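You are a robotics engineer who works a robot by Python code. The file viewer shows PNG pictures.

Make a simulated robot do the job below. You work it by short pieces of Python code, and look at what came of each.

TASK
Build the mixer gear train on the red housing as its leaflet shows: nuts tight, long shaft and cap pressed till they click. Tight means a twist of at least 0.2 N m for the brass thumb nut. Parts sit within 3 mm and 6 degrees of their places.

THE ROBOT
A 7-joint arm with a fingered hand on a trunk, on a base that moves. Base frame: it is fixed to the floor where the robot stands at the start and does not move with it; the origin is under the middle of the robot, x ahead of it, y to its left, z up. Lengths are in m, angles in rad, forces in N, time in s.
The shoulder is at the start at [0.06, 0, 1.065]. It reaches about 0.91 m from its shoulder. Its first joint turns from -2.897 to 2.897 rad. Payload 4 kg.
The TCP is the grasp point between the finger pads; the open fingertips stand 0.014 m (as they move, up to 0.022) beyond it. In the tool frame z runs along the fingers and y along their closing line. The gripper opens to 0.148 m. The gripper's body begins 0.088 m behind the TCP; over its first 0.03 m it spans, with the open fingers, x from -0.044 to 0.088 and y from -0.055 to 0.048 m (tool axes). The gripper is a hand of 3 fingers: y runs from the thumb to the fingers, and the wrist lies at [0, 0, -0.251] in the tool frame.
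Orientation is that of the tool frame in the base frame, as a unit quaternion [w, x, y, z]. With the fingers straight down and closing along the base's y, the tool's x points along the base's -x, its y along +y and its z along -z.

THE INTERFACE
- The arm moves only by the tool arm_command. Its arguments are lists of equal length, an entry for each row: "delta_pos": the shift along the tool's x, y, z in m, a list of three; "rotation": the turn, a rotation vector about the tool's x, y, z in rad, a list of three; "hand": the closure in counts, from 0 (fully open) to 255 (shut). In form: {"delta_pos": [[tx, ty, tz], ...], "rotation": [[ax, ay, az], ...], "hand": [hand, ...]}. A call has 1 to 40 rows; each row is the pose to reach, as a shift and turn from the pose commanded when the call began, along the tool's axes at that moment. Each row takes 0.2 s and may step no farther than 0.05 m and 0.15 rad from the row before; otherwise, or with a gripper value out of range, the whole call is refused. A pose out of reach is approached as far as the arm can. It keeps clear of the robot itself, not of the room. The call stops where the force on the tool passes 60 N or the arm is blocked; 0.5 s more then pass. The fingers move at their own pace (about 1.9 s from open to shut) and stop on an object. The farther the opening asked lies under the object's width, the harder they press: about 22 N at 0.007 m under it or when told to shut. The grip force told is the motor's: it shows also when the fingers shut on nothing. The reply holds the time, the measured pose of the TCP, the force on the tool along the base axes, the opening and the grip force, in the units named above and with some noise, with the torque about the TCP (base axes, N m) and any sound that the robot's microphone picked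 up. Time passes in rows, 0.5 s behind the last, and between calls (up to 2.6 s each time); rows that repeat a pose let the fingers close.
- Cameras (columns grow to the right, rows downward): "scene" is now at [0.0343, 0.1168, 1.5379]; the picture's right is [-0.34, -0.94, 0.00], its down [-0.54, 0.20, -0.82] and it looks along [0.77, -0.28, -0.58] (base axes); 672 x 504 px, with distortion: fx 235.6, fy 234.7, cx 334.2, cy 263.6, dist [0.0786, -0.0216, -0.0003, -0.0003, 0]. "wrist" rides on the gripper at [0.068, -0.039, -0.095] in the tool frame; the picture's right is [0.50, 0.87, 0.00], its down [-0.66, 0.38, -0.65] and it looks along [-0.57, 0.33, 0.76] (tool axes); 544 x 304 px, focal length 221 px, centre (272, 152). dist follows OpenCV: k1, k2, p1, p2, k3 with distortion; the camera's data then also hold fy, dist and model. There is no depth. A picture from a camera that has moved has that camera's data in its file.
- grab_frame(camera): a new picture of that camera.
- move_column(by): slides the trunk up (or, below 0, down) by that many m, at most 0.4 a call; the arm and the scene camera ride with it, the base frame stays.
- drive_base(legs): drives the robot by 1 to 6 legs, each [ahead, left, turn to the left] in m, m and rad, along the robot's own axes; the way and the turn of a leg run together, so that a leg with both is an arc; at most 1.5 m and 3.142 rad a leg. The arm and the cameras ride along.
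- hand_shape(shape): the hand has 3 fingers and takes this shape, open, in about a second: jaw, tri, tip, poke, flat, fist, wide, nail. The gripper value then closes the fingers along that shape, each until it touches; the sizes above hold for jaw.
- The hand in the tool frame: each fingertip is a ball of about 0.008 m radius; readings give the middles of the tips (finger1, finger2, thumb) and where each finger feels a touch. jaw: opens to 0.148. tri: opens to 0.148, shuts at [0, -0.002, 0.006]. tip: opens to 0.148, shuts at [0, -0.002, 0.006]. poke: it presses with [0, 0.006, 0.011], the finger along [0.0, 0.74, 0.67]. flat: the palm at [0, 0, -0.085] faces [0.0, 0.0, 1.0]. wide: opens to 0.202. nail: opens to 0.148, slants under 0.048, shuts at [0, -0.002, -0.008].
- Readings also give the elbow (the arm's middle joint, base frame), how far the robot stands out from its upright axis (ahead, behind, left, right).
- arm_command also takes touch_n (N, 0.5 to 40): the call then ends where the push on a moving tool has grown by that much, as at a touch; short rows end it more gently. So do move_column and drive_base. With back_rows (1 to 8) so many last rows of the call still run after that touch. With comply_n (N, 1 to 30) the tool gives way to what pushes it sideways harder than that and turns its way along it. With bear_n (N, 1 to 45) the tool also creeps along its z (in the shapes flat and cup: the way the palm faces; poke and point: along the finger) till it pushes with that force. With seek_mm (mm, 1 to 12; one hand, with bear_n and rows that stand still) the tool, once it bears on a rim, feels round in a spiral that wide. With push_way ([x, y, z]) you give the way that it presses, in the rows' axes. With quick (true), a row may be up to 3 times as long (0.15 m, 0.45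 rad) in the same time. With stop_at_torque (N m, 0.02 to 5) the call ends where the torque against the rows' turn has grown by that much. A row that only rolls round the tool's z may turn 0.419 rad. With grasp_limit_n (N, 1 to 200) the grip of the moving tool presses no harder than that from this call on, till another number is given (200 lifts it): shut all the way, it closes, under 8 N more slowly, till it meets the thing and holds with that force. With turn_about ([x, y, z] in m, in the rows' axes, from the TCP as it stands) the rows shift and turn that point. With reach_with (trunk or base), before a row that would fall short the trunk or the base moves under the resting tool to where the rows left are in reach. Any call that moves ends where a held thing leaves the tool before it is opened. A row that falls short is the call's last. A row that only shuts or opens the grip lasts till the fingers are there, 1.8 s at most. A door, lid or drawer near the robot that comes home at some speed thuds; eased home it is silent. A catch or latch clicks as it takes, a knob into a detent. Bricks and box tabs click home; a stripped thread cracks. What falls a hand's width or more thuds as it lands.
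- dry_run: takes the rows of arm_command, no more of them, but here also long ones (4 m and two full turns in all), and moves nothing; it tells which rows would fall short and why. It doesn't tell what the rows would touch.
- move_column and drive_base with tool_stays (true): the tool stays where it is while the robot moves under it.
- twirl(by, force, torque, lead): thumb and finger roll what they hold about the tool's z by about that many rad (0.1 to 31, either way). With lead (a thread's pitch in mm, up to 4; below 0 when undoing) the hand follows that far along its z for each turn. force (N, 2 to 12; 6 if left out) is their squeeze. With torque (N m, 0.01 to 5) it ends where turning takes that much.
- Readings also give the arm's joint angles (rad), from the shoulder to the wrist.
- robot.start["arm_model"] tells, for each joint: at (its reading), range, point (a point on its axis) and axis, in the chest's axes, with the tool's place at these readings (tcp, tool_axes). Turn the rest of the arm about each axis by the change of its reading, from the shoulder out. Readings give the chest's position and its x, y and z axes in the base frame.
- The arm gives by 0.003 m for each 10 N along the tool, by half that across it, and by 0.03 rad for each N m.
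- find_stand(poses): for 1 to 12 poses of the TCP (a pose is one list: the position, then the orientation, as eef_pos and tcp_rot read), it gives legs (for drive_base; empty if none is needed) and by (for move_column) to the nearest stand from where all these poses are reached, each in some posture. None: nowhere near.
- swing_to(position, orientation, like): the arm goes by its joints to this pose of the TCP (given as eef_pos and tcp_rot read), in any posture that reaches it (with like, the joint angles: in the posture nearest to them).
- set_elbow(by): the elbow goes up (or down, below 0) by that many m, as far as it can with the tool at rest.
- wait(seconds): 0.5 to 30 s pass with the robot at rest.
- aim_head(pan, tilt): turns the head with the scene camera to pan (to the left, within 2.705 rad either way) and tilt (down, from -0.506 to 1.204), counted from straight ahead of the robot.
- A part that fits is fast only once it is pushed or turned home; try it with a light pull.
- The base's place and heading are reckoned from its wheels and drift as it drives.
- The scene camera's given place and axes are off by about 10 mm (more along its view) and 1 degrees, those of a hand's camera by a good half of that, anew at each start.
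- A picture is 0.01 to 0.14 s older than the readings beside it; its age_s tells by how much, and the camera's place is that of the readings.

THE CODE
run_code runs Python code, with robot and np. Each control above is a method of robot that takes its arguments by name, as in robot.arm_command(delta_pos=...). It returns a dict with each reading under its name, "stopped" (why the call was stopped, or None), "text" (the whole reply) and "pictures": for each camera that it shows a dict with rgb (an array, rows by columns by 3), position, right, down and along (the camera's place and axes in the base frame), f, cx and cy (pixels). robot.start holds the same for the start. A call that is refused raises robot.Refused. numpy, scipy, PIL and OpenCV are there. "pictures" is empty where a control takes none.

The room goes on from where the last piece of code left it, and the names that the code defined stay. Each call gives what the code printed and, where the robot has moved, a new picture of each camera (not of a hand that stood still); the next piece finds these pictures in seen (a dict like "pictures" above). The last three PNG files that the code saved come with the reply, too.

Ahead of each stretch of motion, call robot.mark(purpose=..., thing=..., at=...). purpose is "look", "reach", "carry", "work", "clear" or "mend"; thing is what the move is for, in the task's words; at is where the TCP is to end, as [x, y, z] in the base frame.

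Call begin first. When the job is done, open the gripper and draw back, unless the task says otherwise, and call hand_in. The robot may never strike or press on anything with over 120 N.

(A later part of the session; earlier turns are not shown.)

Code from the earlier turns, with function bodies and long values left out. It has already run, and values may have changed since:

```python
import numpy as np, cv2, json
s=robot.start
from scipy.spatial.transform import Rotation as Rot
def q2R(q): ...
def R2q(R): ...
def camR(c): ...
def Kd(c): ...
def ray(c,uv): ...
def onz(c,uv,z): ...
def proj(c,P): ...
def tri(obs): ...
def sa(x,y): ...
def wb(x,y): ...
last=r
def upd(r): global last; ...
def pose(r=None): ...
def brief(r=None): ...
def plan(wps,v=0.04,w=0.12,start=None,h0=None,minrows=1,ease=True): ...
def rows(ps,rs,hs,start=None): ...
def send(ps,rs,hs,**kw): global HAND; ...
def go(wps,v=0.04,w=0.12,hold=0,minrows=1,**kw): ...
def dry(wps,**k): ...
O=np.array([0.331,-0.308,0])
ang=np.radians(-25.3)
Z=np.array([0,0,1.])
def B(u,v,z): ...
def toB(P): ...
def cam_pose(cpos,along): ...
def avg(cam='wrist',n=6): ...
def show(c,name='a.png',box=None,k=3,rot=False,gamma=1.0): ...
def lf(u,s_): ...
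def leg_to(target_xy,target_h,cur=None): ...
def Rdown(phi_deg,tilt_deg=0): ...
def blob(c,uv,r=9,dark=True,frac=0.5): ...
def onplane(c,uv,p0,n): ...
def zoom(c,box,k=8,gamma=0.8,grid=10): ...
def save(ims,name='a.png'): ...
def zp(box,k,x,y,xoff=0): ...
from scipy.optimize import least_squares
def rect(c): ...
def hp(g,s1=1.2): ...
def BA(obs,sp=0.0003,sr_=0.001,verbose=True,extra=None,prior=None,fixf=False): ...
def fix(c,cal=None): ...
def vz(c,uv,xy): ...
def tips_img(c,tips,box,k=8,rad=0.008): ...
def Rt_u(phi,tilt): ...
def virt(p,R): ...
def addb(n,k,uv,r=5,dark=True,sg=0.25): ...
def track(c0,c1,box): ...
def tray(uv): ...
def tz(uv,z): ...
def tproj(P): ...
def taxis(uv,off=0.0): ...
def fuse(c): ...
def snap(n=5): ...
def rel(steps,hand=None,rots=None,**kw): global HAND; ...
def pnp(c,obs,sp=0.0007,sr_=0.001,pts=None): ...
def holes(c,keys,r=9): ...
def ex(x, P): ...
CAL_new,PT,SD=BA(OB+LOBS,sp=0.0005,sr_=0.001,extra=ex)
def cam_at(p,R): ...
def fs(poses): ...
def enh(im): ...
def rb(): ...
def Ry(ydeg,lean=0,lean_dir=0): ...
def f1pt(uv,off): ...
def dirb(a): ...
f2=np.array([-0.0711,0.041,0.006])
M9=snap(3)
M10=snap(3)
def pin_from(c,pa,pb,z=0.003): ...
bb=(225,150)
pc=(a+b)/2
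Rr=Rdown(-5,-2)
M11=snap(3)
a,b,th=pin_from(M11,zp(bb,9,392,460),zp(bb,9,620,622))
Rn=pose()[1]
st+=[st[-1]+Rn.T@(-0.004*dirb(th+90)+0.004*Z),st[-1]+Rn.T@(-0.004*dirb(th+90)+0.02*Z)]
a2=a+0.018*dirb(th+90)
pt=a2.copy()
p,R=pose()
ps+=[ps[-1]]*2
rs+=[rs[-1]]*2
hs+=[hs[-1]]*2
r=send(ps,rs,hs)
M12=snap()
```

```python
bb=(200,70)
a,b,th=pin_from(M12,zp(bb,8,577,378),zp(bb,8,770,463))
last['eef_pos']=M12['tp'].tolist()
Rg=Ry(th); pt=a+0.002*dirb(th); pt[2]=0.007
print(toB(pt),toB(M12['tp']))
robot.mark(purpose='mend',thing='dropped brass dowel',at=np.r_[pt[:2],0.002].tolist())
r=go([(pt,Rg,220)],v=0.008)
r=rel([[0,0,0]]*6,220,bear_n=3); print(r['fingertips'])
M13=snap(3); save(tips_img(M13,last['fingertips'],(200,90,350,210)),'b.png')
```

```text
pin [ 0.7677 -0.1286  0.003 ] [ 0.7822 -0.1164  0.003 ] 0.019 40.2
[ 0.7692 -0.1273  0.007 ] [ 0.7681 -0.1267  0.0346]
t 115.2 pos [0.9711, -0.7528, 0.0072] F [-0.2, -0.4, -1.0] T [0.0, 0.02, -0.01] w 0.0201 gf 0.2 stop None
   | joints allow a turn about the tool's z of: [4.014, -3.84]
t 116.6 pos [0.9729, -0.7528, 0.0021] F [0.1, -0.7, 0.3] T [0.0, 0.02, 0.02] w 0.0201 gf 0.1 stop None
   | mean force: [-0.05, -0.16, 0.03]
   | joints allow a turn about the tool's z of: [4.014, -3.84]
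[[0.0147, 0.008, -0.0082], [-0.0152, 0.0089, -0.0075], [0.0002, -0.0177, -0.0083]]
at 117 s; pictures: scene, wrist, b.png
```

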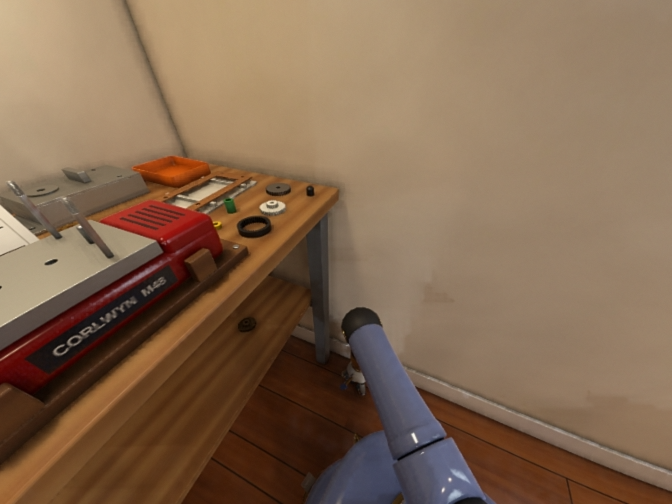

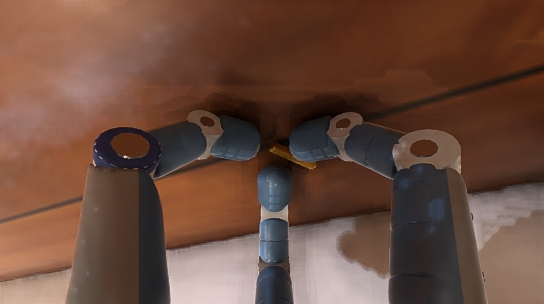

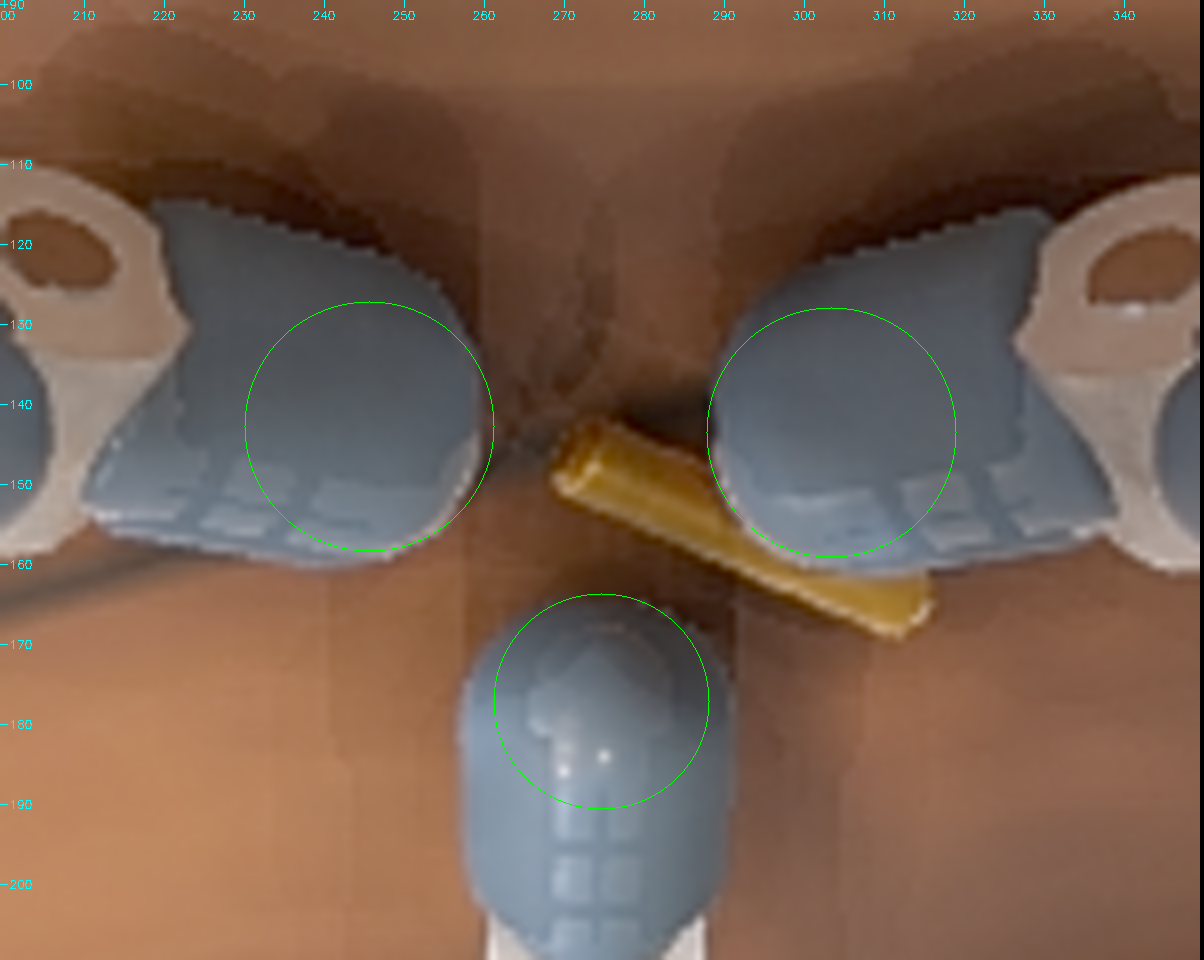

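```python
bb=(200,90)
zt=M13['tp'][2]-0.003
qa,qb=tz(zp(bb,8,572,455),zt),tz(zp(bb,8,915,617),zt);print(qa,qb,np.linalg.norm(qa-qb))
dx=(qa[0]*0.75+qb[0]*0.25); dy=qa[1]+0.002; print(dx,dy)
r=rel([[dx,dy,0]]*8,220,bear_n=3); print(r['fingertips'])
M14=snap(3); save(tips_img(M14,last['fingertips'],(200,90,350,210)),'b.png')
```

```text
[-0.0009 -0.0021 -0.0005] [-0.0014  0.0286 -0.0005] 0.030670983964281903
-0.0010096882132528302 -6.747316936679161e-05
t 118.4 pos [0.9711, -0.7529, -0.0002] F [-1.5, 0.9, 2.6] T [0.01, 0.0, 0.0] w 0.0215 gf 0.1 stop None
   | mean force: [-0.32, -0.1, 2.35]
   | touch: [[0.0169, 0.0092, -0.0013], [-0.0159, 0.0091, -0.0002], [0.0012, -0.0176, 0.0002]]
   | joints allow a turn about the tool's z of: [4.014, -3.665]
[[0.0156, 0.0092, -0.0078], [-0.0166, 0.0082, -0.0081], [0.0002, -0.0177, -0.0083]]
at 118 s; pictures: scene, wrist, b.png
```

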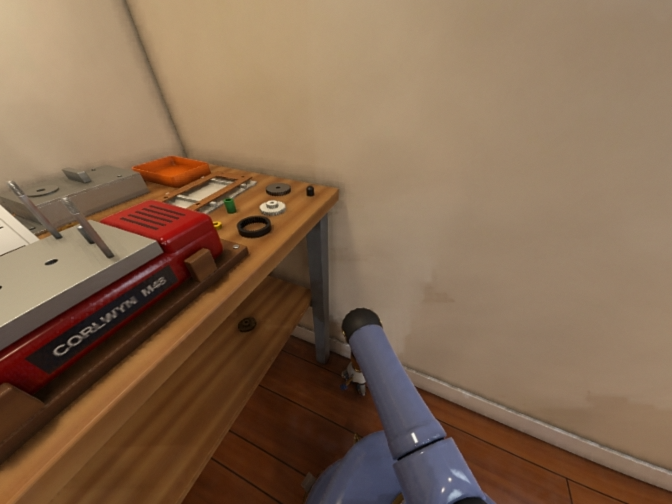

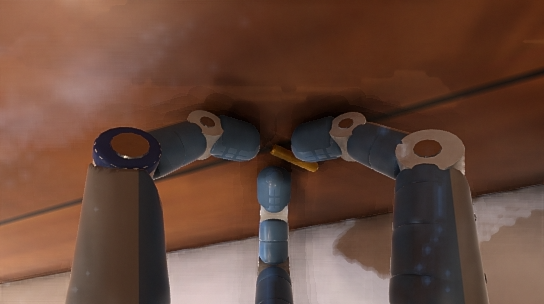

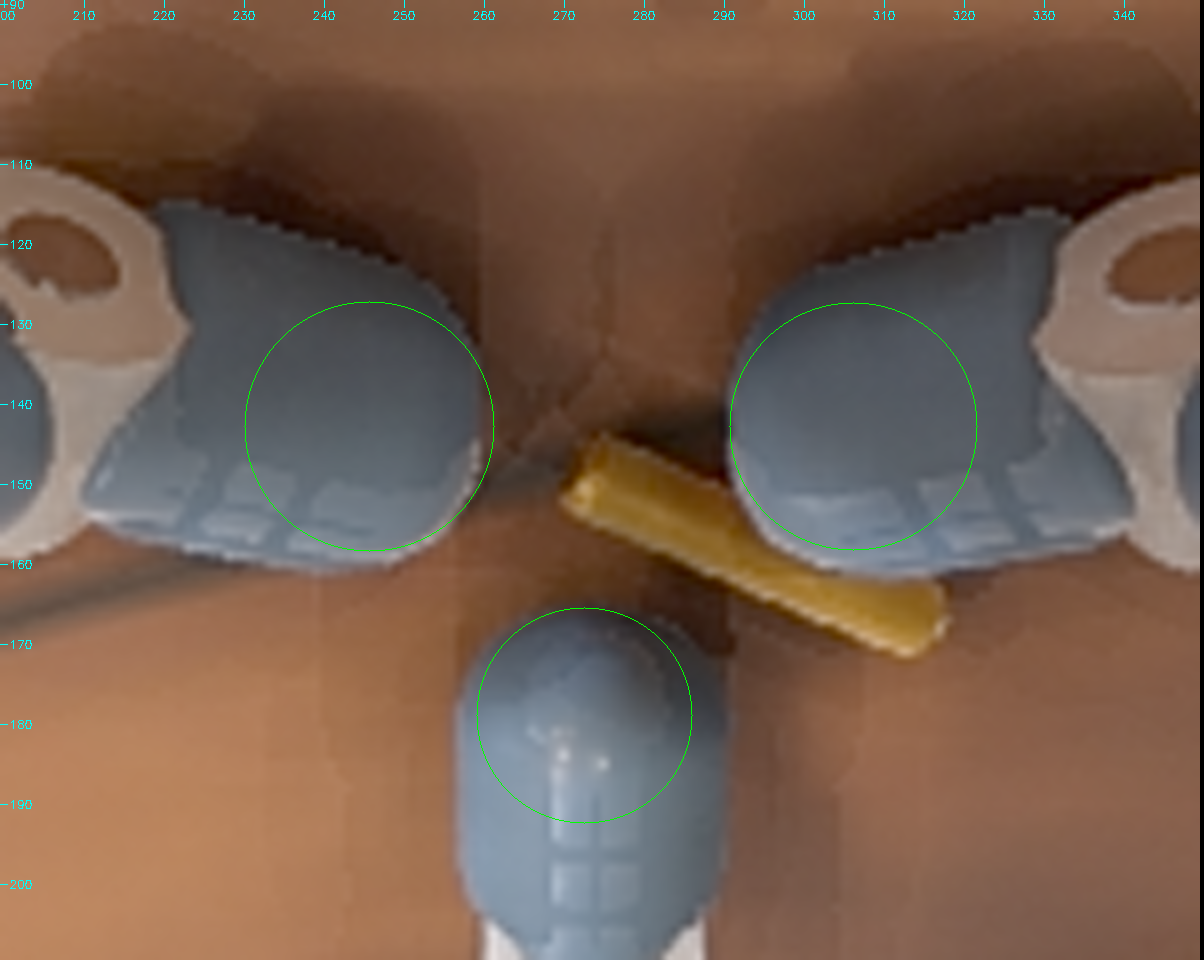

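```python
r=rel([[0,0,0]]*3,255,bear_n=3,grasp_limit_n=5); print(r['fingertips'])
M15=snap(3); save(tips_img(M15,last['fingertips'],(200,90,350,210)),'b.png')
```

```text
t 119.5 pos [0.9721, -0.753, 0.0012] F [-0.1, 0.7, 3.9] T [0.02, 0.0, 0.03] w 0.0024 gf 5.2 stop None
   | mean force: [0.17, -0.13, 3.66]
   | touch: [[0.0053, 0.0051, -0.0023], [-0.0048, 0.0054, -0.0021], [-0.0005, -0.003, -0.0052]]
   | joints allow a turn about the tool's z of: [4.014, -3.665]
[[0.0091, 0.0043, -0.0076], [-0.0088, 0.0047, -0.0074], [0.0, -0.0095, -0.0085]]
at 120 s; pictures: scene, wrist, b.png
```

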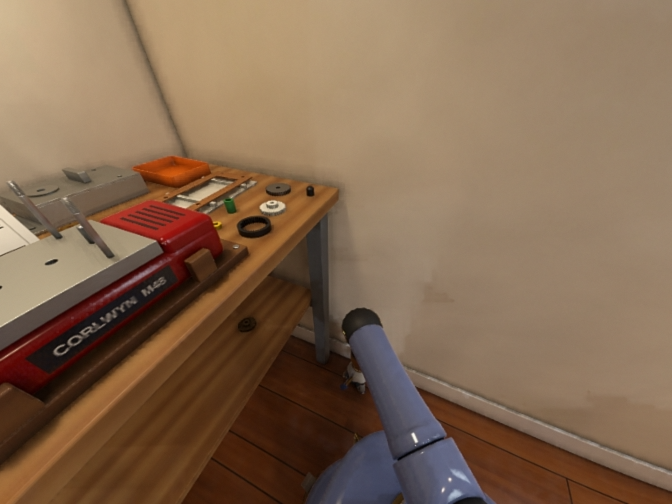

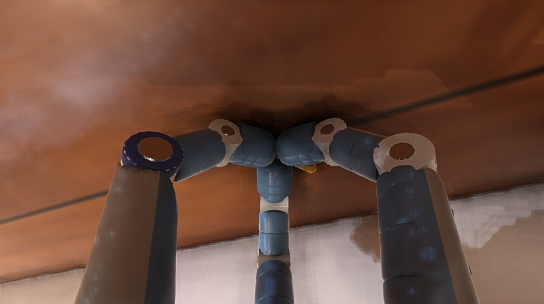

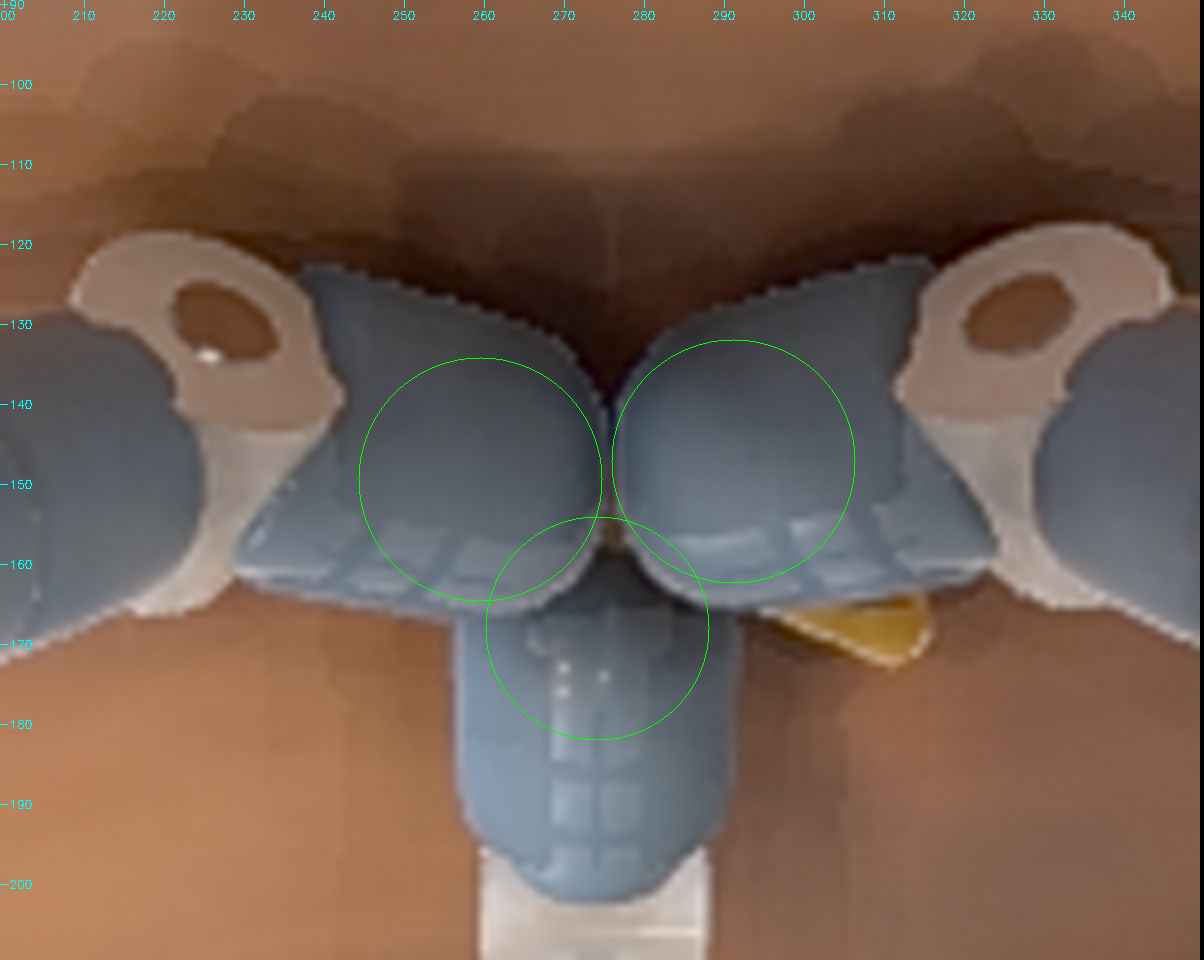

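```python
robot.mark(purpose='mend',thing='dropped brass dowel',at=(pose()[0]+[0,0,0.017]).tolist())
r=rel([[0,0,-0.003],[0,0,-0.009],[0,0,-0.017]],255); print(r['fingertips'])
M16=snap(5); save(tips_img(M16,last['fingertips'],(200,90,350,210)),'b.png')
```

```text
t 120.5 pos [0.9725, -0.7534, 0.0155] F [-0.2, -0.2, -0.1] T [0.02, 0.01, 0.0] w 0.003 gf 4.6 stop None
   | touch: [[0.0021, 0.0051, -0.0035], [-0.0019, 0.0042, -0.0032], [0.0007, -0.0026, -0.0051]]
   | joints allow a turn about the tool's z of: [4.014, -3.84]
[[0.0089, 0.0039, -0.008], [-0.0088, 0.0036, -0.0074], [0.0003, -0.0069, -0.0095]]
at 121 s; pictures: scene, wrist, b.png
```

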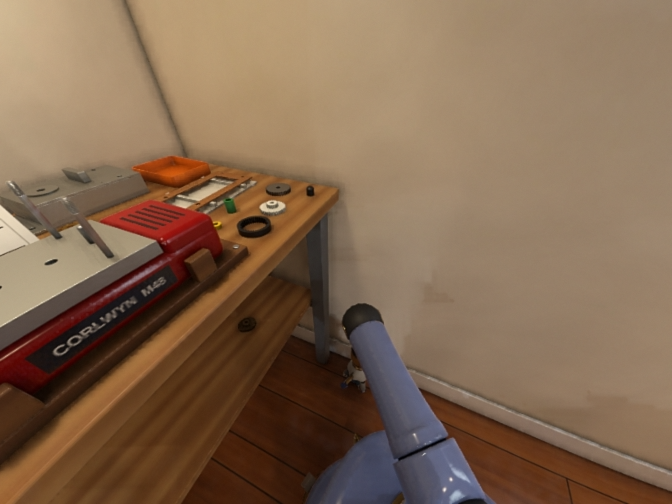

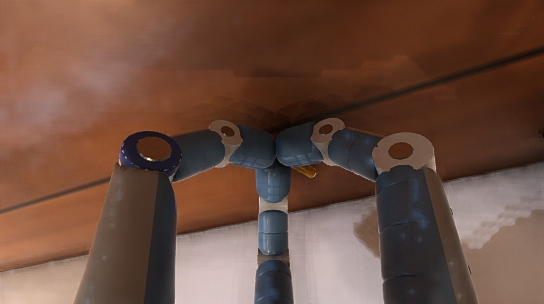

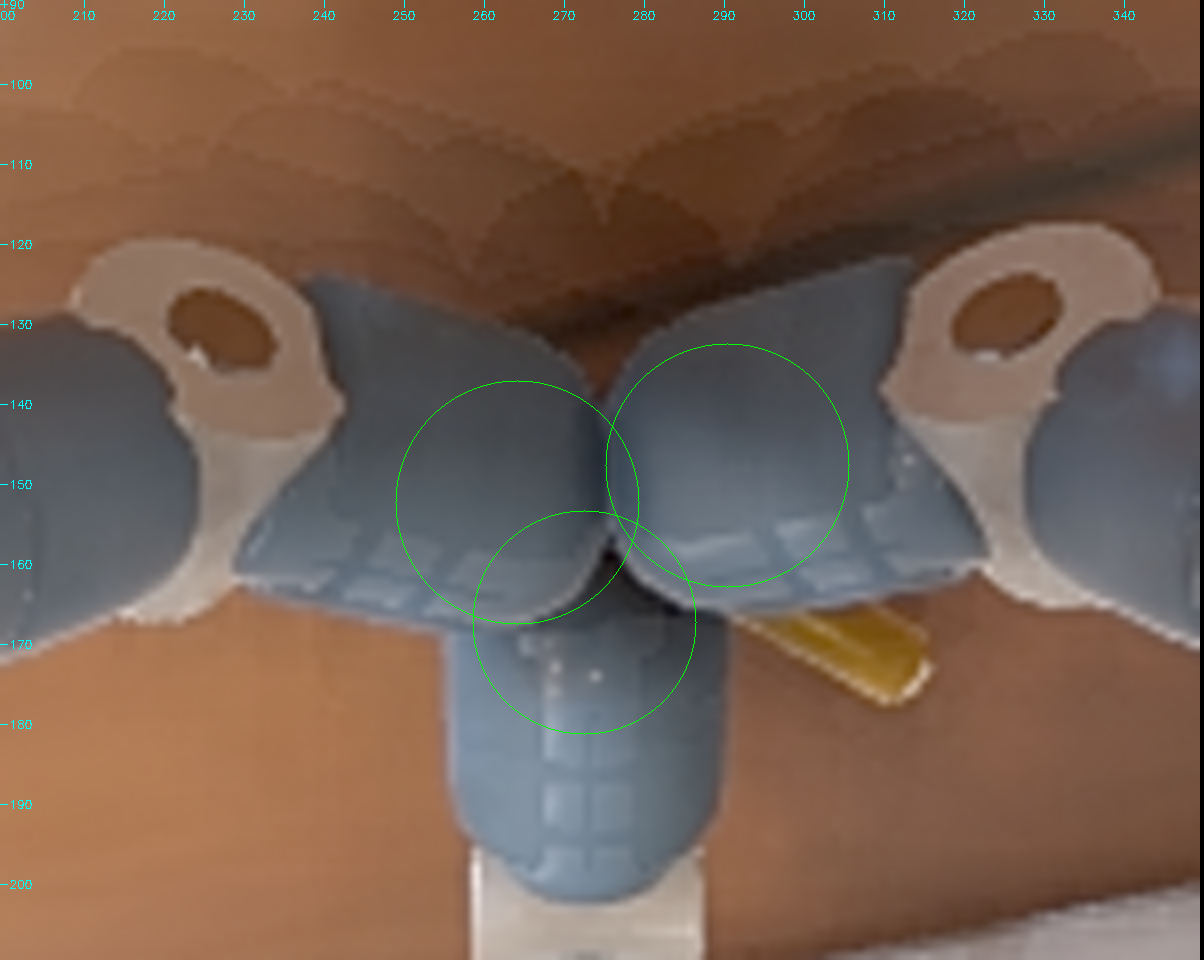

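```python
r=upd(robot.wait(seconds=3)); brief(); print(r['fingertips'])
M17=snap(5)
BN={'thumb':(216,122,240,140),'f1':(314,120,336,138),'f2':(254,185,292,210),'pin':(300,168,320,180)}
print({k:track(M16,M17,v) for k,v in BN.items()})
AM=s['arm_model']
def fk(q):
    T=np.eye(4);pts=[]
    for i in range(7):
        pts.append(T[:3,:3]@AM['point'][i]+T[:3,3])
        a=np.array(AM['axis'][i]);a=a/np.linalg.norm(a);Ri=Rot.from_rotvec(a*(q[i]-AM['at'][i])).as_matrix();p=np.array(AM['point'][i])
        Ti=np.eye(4);Ti[:3,:3]=Ri;Ti[:3,3]=p-Ri@p;T=T@Ti
    return T[:3,:3]@AM['tcp']+T[:3,3],T[:3,:3]@np.array(AM['tool_axes']).T,pts
print(fk(last['joint angles'])[0],np.array(last['chest axes'])@(pose()[0]-last['chest position']),last['joint angles'])
LO,HI=np.array(AM['range']).T
def ik(p,R,stand,zc,q0,q3=None):
    Rc=Rot.from_euler('z',ang+np.radians(stand[2])).as_matrix();pc=B(stand[0],stand[1],zc)
    pl,Rl=Rc.T@(p-pc),Rc.T@R
    def f(q):
        a,b,_=fk(q);return np.r_[(a-pl)*100,Rot.from_matrix(Rl.T@b).as_rotvec()*10,0.02*(q-q0),0.2*(q[2]-(q3 or 0))]
    so=least_squares(f,np.clip(q0,LO+.01,HI-.01),bounds=(LO,HI));q=so.x
    pts=fk(q)[2]
    return q,np.abs(f(q)[:6]).max(),toB(pc+Rc@pts[3]),toB(pc+Rc@pts[5])
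Rh=Ry(200,100,20); print(toB(O+Rh[:,2]),toB(O+Rh[:,1]))
ph=PT['dB']+[0,0,0.03]
for st,zc in (((0.42,-0.34,90),1.1),((0.3,-0.36,90),1.1),((0.2,-0.40,90),1.1)):
    q=np.array([0,0.6,0,1.5,0,1.0,-1.3])
    for ln in (0,25,50,75,100):
        q,e,el,wr=ik(ph+[0,0,0.1*(100-ln)/100],Ry(200,ln,20),st,zc,q)
    print(st,q,round(e,3),el,wr)
```

```text
t 123.5 pos [0.9727, -0.7533, 0.0154] F [0.5, 0.3, -1.8] T [-0.03, -0.01, 0.0] w 0.003 gf 5.7 stop None
   | mean force: [0.09, -0.06, -0.07]
   | touch: [[0.0029, 0.0061, -0.0038], [-0.0025, 0.0046, -0.0037], [-0.0002, -0.0029, -0.0052]]
[[0.0074, 0.0044, -0.0097], [-0.0088, 0.0036, -0.0074], [0.0002, -0.0075, -0.0078]]
{'thumb': (np.float64(0.125), np.float64(-0.375), 0.95), 'f1': (np.float64(0.625), np.float64(0.375), 0.94), 'f2': (np.float64(0.375), np.float64(0.375), 0.97), 'pin': (np.float64(0.0), np.float64(2.25), 0.84)}
[ 0.4839  0.1289 -0.5484] [ 0.4839  0.1297 -0.5488] [-0.469, 1.45, -0.213, 1.497, 0.822, 0.284, -0.784]
[0.9254 0.3368 0.1736] [ 0.1632  0.0594 -0.9848]
(0.42, -0.34, 90) [-0.9016  1.3239 -0.0034  1.3662 -1.1358  1.9594 -0.415 ] 0.0 [ 0.1571 -0.0719  1.1471] [0.0213 0.0369 0.872 ]
(0.3, -0.36, 90) [-0.6944  1.2279 -0.0037  1.6881 -1.272   1.8134 -0.22  ] 0.0 [ 0.0894 -0.0469  1.179 ] [0.0213 0.0369 0.872 ]
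(0.2, -0.4, 90) [-0.4464  1.2098 -0.004   1.7662 -1.5045  1.7548 -0.1681] 0.0 [ 0.0586 -0.0442  1.185 ] [0.0213 0.0369 0.872 ]
at 124 s; pictures: scene, wrist
```

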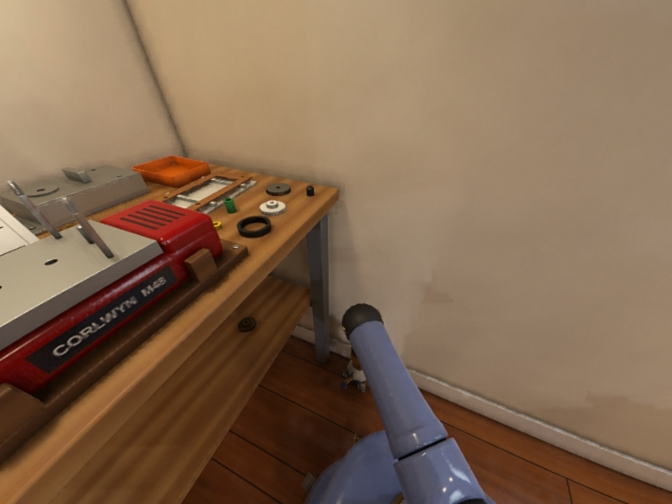

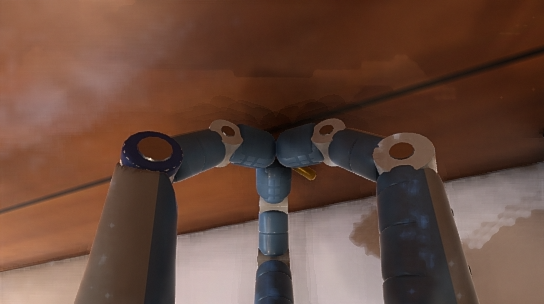

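```python
last['eef_pos']=M17['tp'].tolist()
pt=B(0.755,-0.235,0.004)
robot.mark(purpose='mend',thing='dropped brass dowel',at=pt.tolist())
r=go([(B(0.762,-0.18,0.016),Ry(68),255),(pt+[0,0,0.006],Ry(90),255)],v=0.025)
r=rel([[0,0,d_] for d_ in (0.003,0.005,0.007,0.008,0.009,0.01)],255,touch_n=1.5)
r=rel([[0,0,-0.0005]]*2+[[0,0,-0.008],[0,0,-0.025],[0,0,-0.04]],[238,220,205,190,170])
r=upd(robot.hand_shape(shape='tip')); HAND=0; brief()
M18=snap(5); show(M18,'a.png',k=3,gamma=0.7); save(zoom(M18,(240,80,340,160),10,0.6),'b.png')
```

```text
t 125.7 pos [0.9108, -0.8412, 0.0105] F [0.6, 0.8, -0.6] T [-0.02, 0.0, 0.03] w 0.003 gf 4.8 stop None
   | touch: [[0.0017, 0.0058, -0.0039], [-0.0021, 0.0054, -0.0035], [-0.0002, -0.0017, -0.0049]]
   | joints allow a turn about the tool's z of: [5.585, -3.142]
t 127.3 pos [0.9132, -0.8437, 0.0011] F [-0.5, 0.8, 0.8] T [0.0, 0.01, 0.0] w 0.0033 gf 4.9 stop None
   | touch: [[0.0018, 0.0051, -0.0044], [-0.0024, 0.0054, -0.0031], [-0.0009, -0.0016, -0.0046]]
   | joints allow a turn about the tool's z of: [5.585, -3.142]
t 129.8 pos [0.9115, -0.8424, 0.0415] F [0.7, -0.3, 0.4] T [0.01, 0.04, -0.04] w 0.0496 gf 0.0 stop None
   | joints allow a turn about the tool's z of: [5.585, -4.538]
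t 130.7 pos [0.9116, -0.8425, 0.0413] F [-0.4, -0.2, 0.9] T [0.0, -0.02, -0.03] w 0.1391 gf 0.0 stop None
at 131 s; pictures: scene, wrist, a.png, b.png
```

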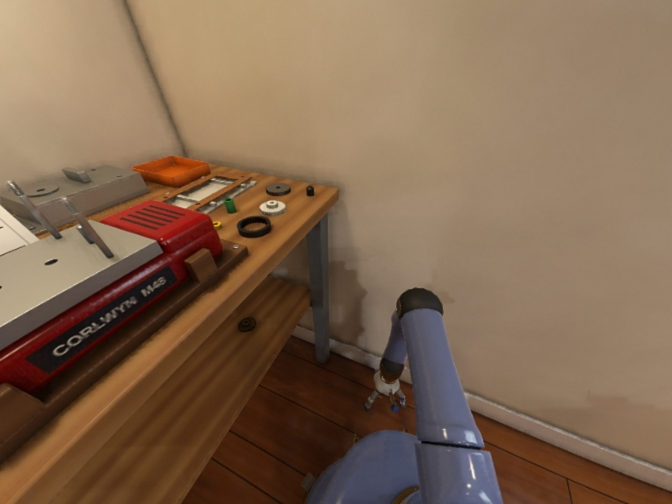

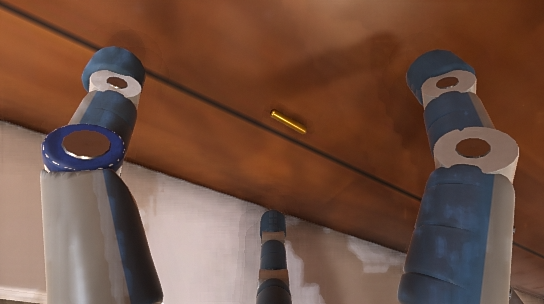

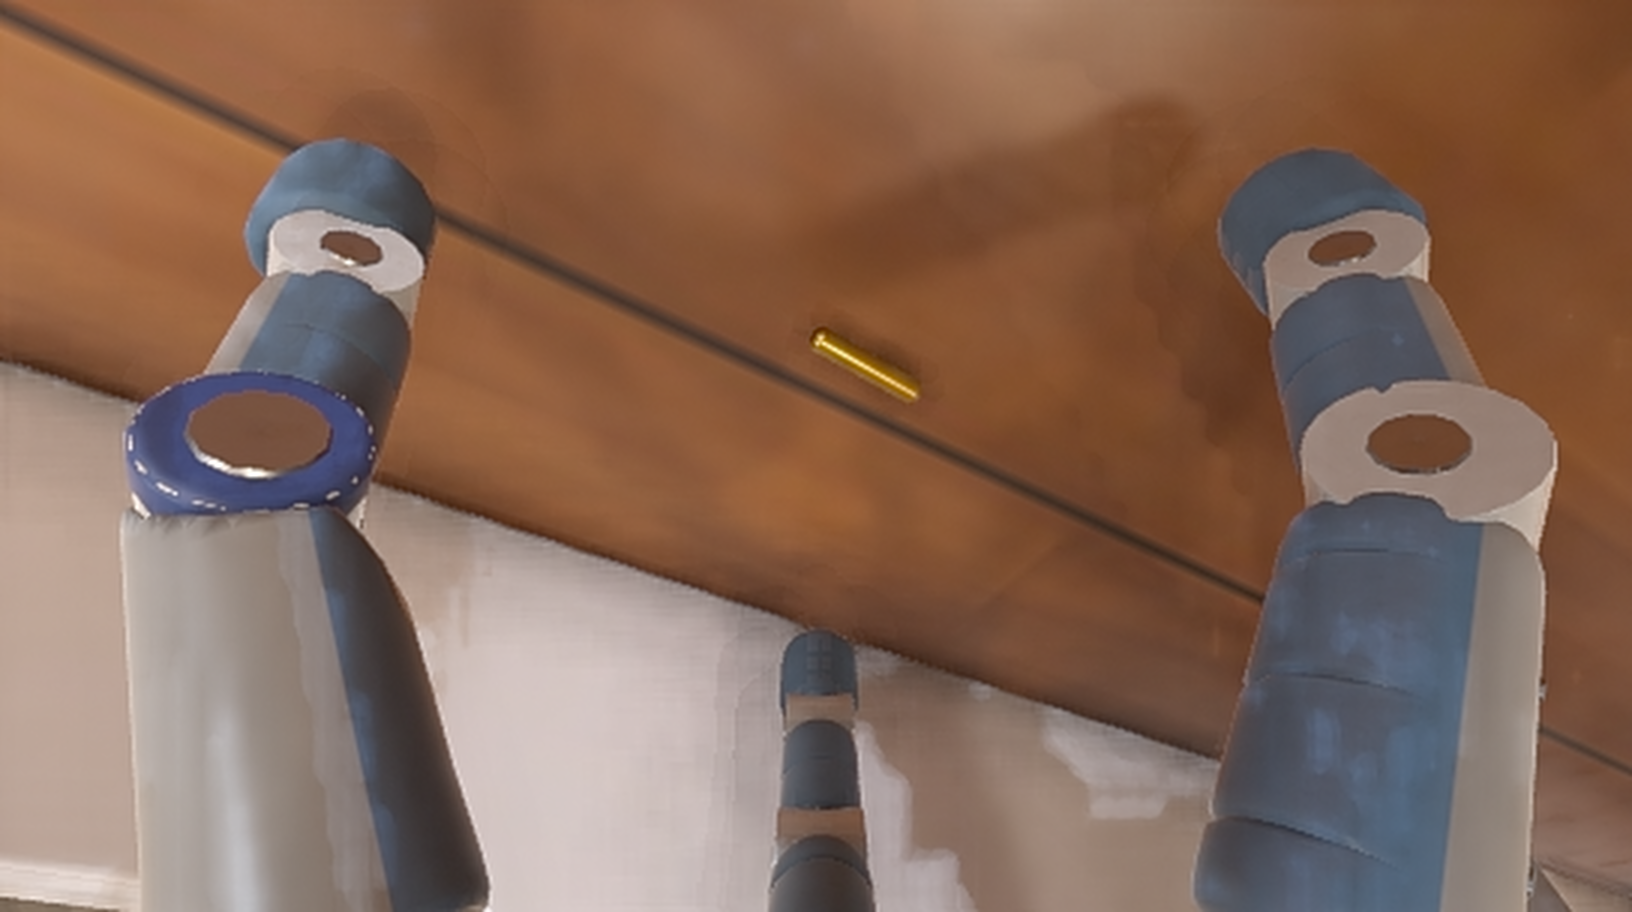

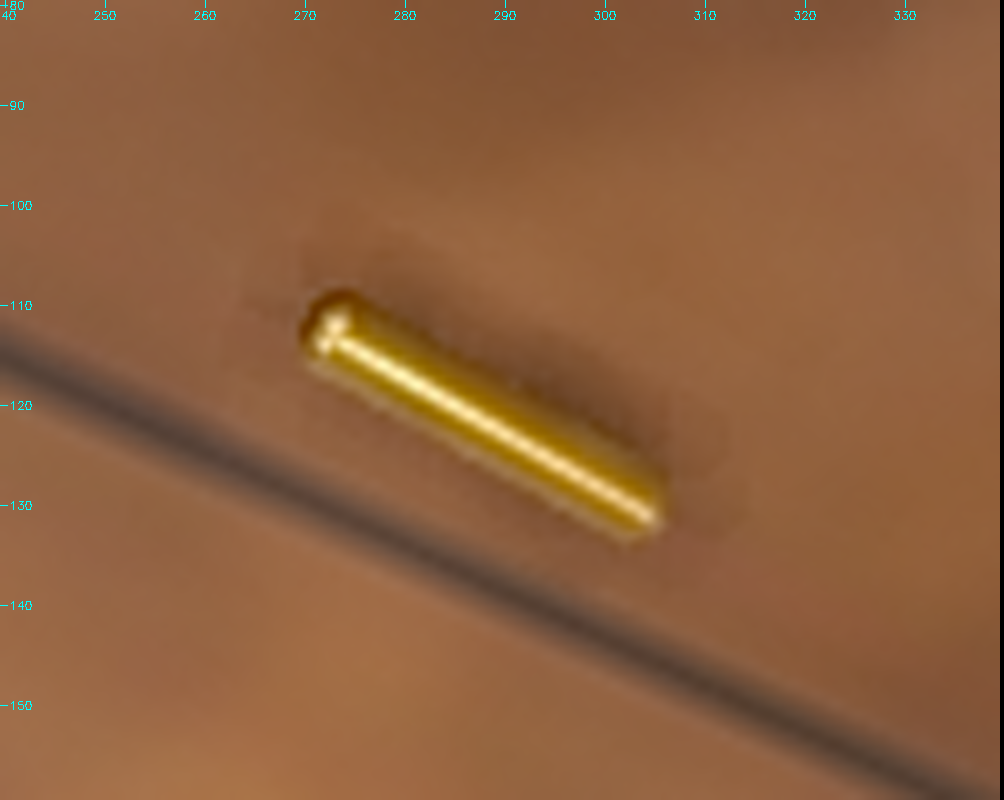

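```python
bb=(240,80)
a,b,th=pin_from(M18,zp(bb,10,322,322),zp(bb,10,648,521))
last['eef_pos']=M18['tp'].tolist()
Rg=Ry(th,45,th+180); print(toB(O+Rg[:,2]),toB(O+Rg[:,1]))
pinch=np.array([0,0.0053,0.0055])
gp=b-0.005*dirb(th); gp[2]=0.008
pt=gp-Rg@pinch
wps=[(pt+[0,0,0.045],Ry(th,18,th+180),150),(pt+[0,0,0.016],Rg,232)]
d=dry(wps)
if 'every row' in d['text']:
    robot.mark(purpose='mend',thing='dropped brass dowel',at=pt.tolist())
    r=go(wps,v=0.02,w=0.09,hold=3); print(r['fingertips'],r['joint angles'],toB(r['elbow']))
    M19=snap(5); save(tips_img(M19,last['fingertips'],(200,80,350,200)),'b.png')
```

```text
pin [ 0.7551 -0.236   0.003 ] [ 0.7574 -0.2066  0.003 ] 0.0296 85.5
[-0.055  -0.705  -0.7071] [ 0.055   0.705  -0.7071]
every row is in reach
fingertips at the last pose, as now bent (base frame): [[0.876, -0.768, -0.001], [0.998, -0.837, 0.0], [0.894, -0.877, 0.085]]
t 134.2 pos [0.9258, -0.8239, 0.032] F [0.0, 1.0, 0.0] T [-0.01, 0.0, 0.01] w 0.0142 gf 0.0 stop None
   | mean force: [0.47, -0.29, -0.01]
   | joints allow a turn about the tool's z of: [2.793, -2.618]
[[0.0111, 0.0067, 0.0051], [-0.0115, 0.006, 0.0045], [0.0006, -0.0132, 0.005]] [-0.808, 1.813, -0.635, 1.009, 0.309, 1.077, -0.752] [ 0.569  -0.0964  0.4581]
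at 134 s; pictures: scene, wrist, b.png
```

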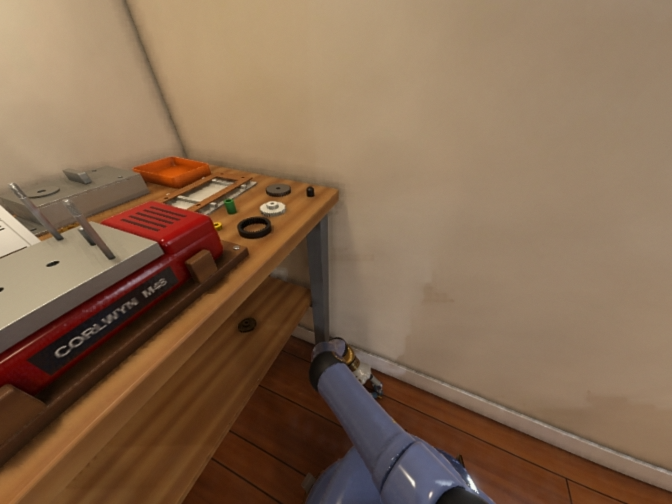

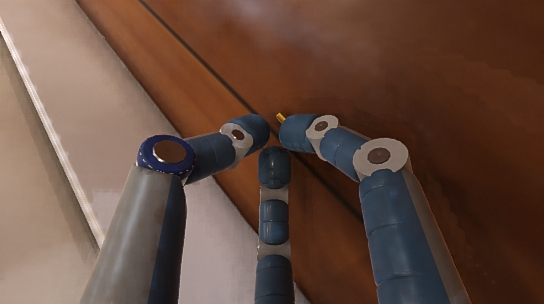

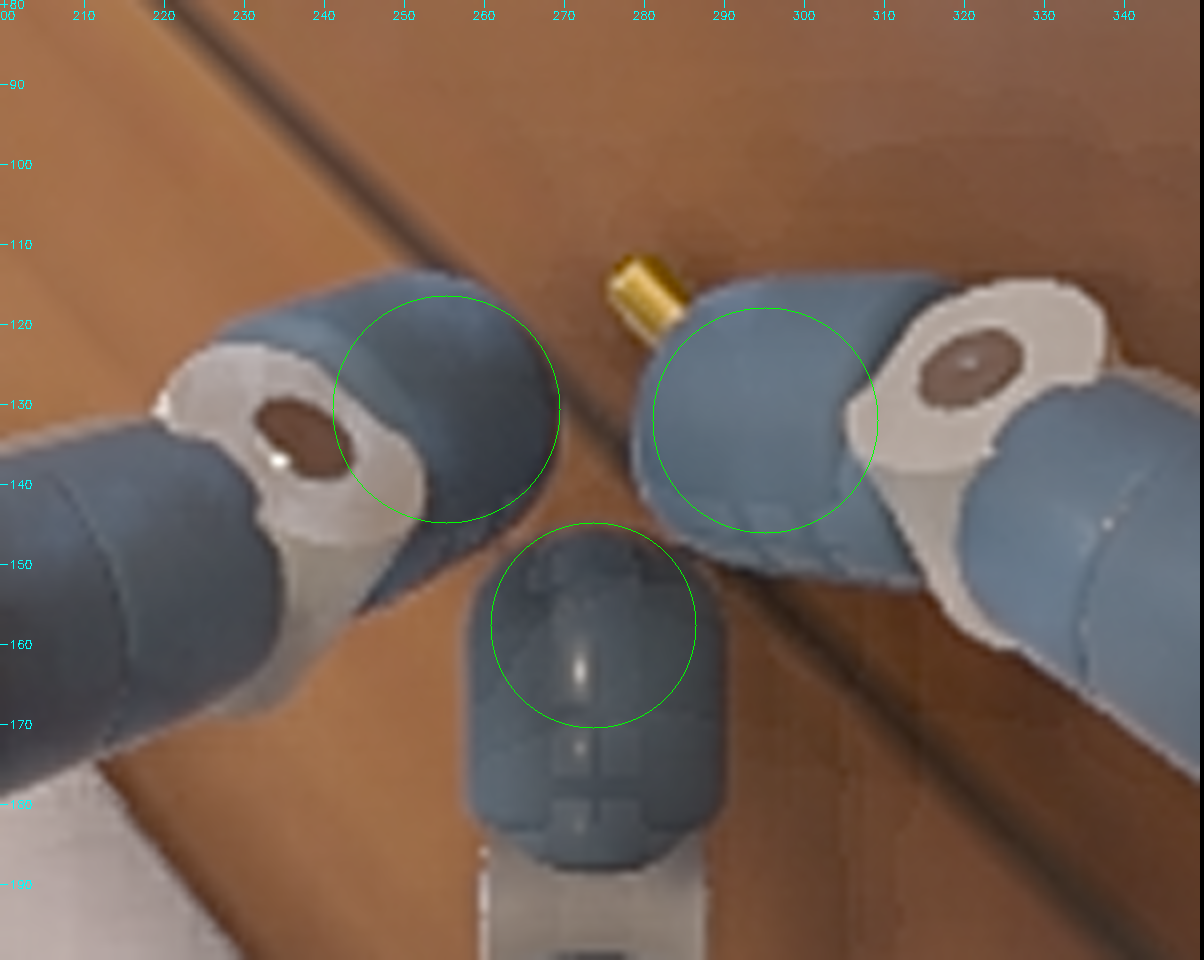

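```python
a2=onz(fix(M19),zp((200,80),8,628,268),0.003); print(toB(a2),toB(a))
last['eef_pos']=M19['tp'].tolist()
p,R=pose()
sh=(a2-a)*0.7; sh[2]=0
tg=pt+sh
ps=[tg+[0,0,z] for z in (0.010,0.006,0.003,0.0015,0.0,-0.001,-0.002,-0.003,-0.004)]
r=send(ps,[Rg]*len(ps),[228]*len(ps),touch_n=3); print(r['fingertips'])
M20=snap(5); save(tips_img(M20,last['fingertips'],(200,80,350,200)),'b.png')
print([ (M20['tp']+M20['tR']@np.array(t))[2].round(4) for t in last['fingertips']])
```

```text
[ 0.7564 -0.2375  0.003 ] [ 0.7551 -0.236   0.003 ]
t 135.9 pos [0.925, -0.825, 0.0175] F [-0.1, -0.6, 0.7] T [-0.02, 0.04, -0.01] w 0.0169 gf 0.1 stop stopped in row 5: the force on the tool changed by as much as was asked; the commanded pose now lies on the row's line, as far along as the tool got
   | touch: [[0.0117, 0.0118, 0.0145], [-0.0118, 0.0114, 0.013], -]
   | joints allow a turn about the tool's z of: [2.618, -2.618]
   | stopped in row 5: the force on the tool changed by as much as was asked; the commanded pose now lies on the row's line, as far along as the tool got
[[0.0145, 0.0067, 0.0047], [-0.0138, 0.0071, 0.0052], [0.0002, -0.0157, 0.0069]]
[np.float64(0.0094), np.float64(0.0088), np.float64(0.0237)]
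at 136 s; pictures: scene, wrist, b.png
```

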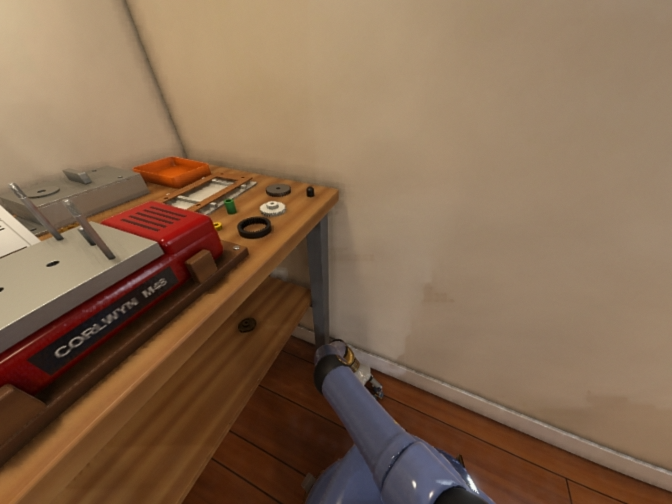

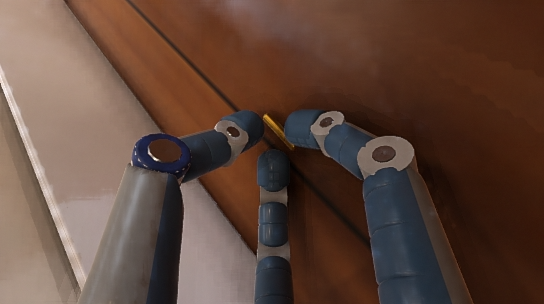

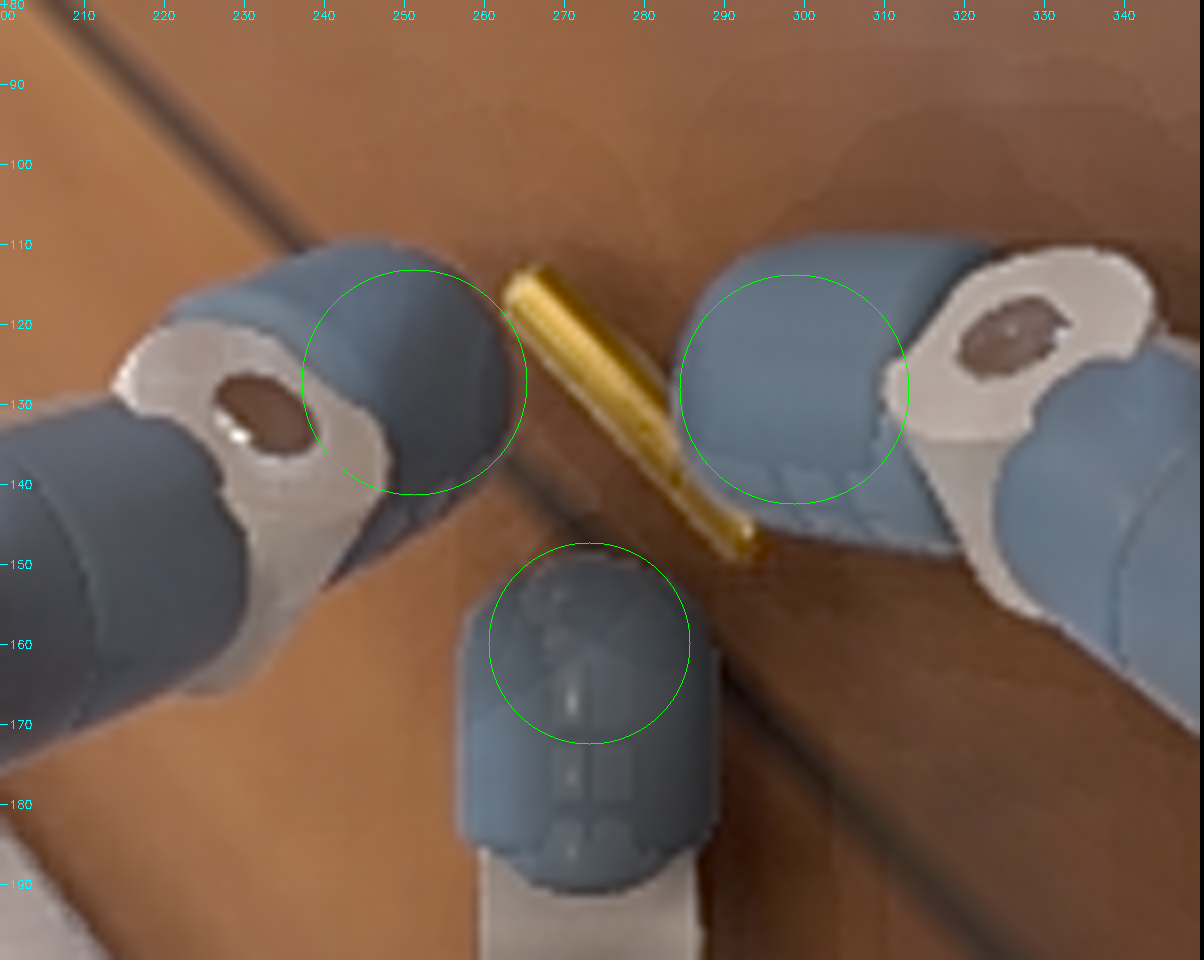

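```python
bb=(200,80)
a,b,th2=pin_from(M20,zp(bb,8,522,282),zp(bb,8,750,543))
Rn=M20['tR'];pn=M20['tp']
print('ends in tool',Rn.T@(a-pn),Rn.T@(b-pn))
g=pn+Rn@pinch; print('pinch to end b along the pin',(b-g)@dirb(th2),'across',(b-g)@dirb(th2+90),'height',g[2])
dn=Rn.T@-Z
side=Rn.T@dirb(th2+90)*((b-g)@dirb(th2+90))
r=rel([side+dn*0.001,side+dn*0.002,side+dn*0.003,side+dn*0.0035,side+dn*0.0035],[232,236,240,255,255],grasp_limit_n=5); print(r['fingertips'])
M21=snap(5); save(tips_img(M21,last['fingertips'],(200,80,350,200)),'b.png')
print([ (M21['tp']+M21['tR']@np.array(t))[2].round(4) for t in last['fingertips']])
```

```text
pin [ 0.7563 -0.2372  0.003 ] [ 0.7587 -0.2082  0.003 ] 0.0291 85.2
ends in tool [-0.0002 -0.0073  0.0278] [-0.0002  0.0132  0.0072]
pinch to end b along the pin 0.004421428494807613 across -0.0001772146339123761 height 0.009816300300022476
t 142.1 pos [0.9253, -0.8245, 0.0147] F [0.5, 1.2, 1.1] T [-0.05, 0.02, -0.03] w 0.0098 gf 5.0 stop None
   | touch: [[0.0017, 0.0034, 0.0063], [-0.0031, 0.004, 0.0071], -]
   | joints allow a turn about the tool's z of: [2.618, -2.618]
[[0.0066, 0.0032, 0.0038], [-0.0081, 0.004, 0.0027], [-0.0007, -0.0095, 0.0037]]
[np.float64(0.0102), np.float64(0.0104), np.float64(0.0193)]
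at 145 s; pictures: scene, wrist, b.png
```

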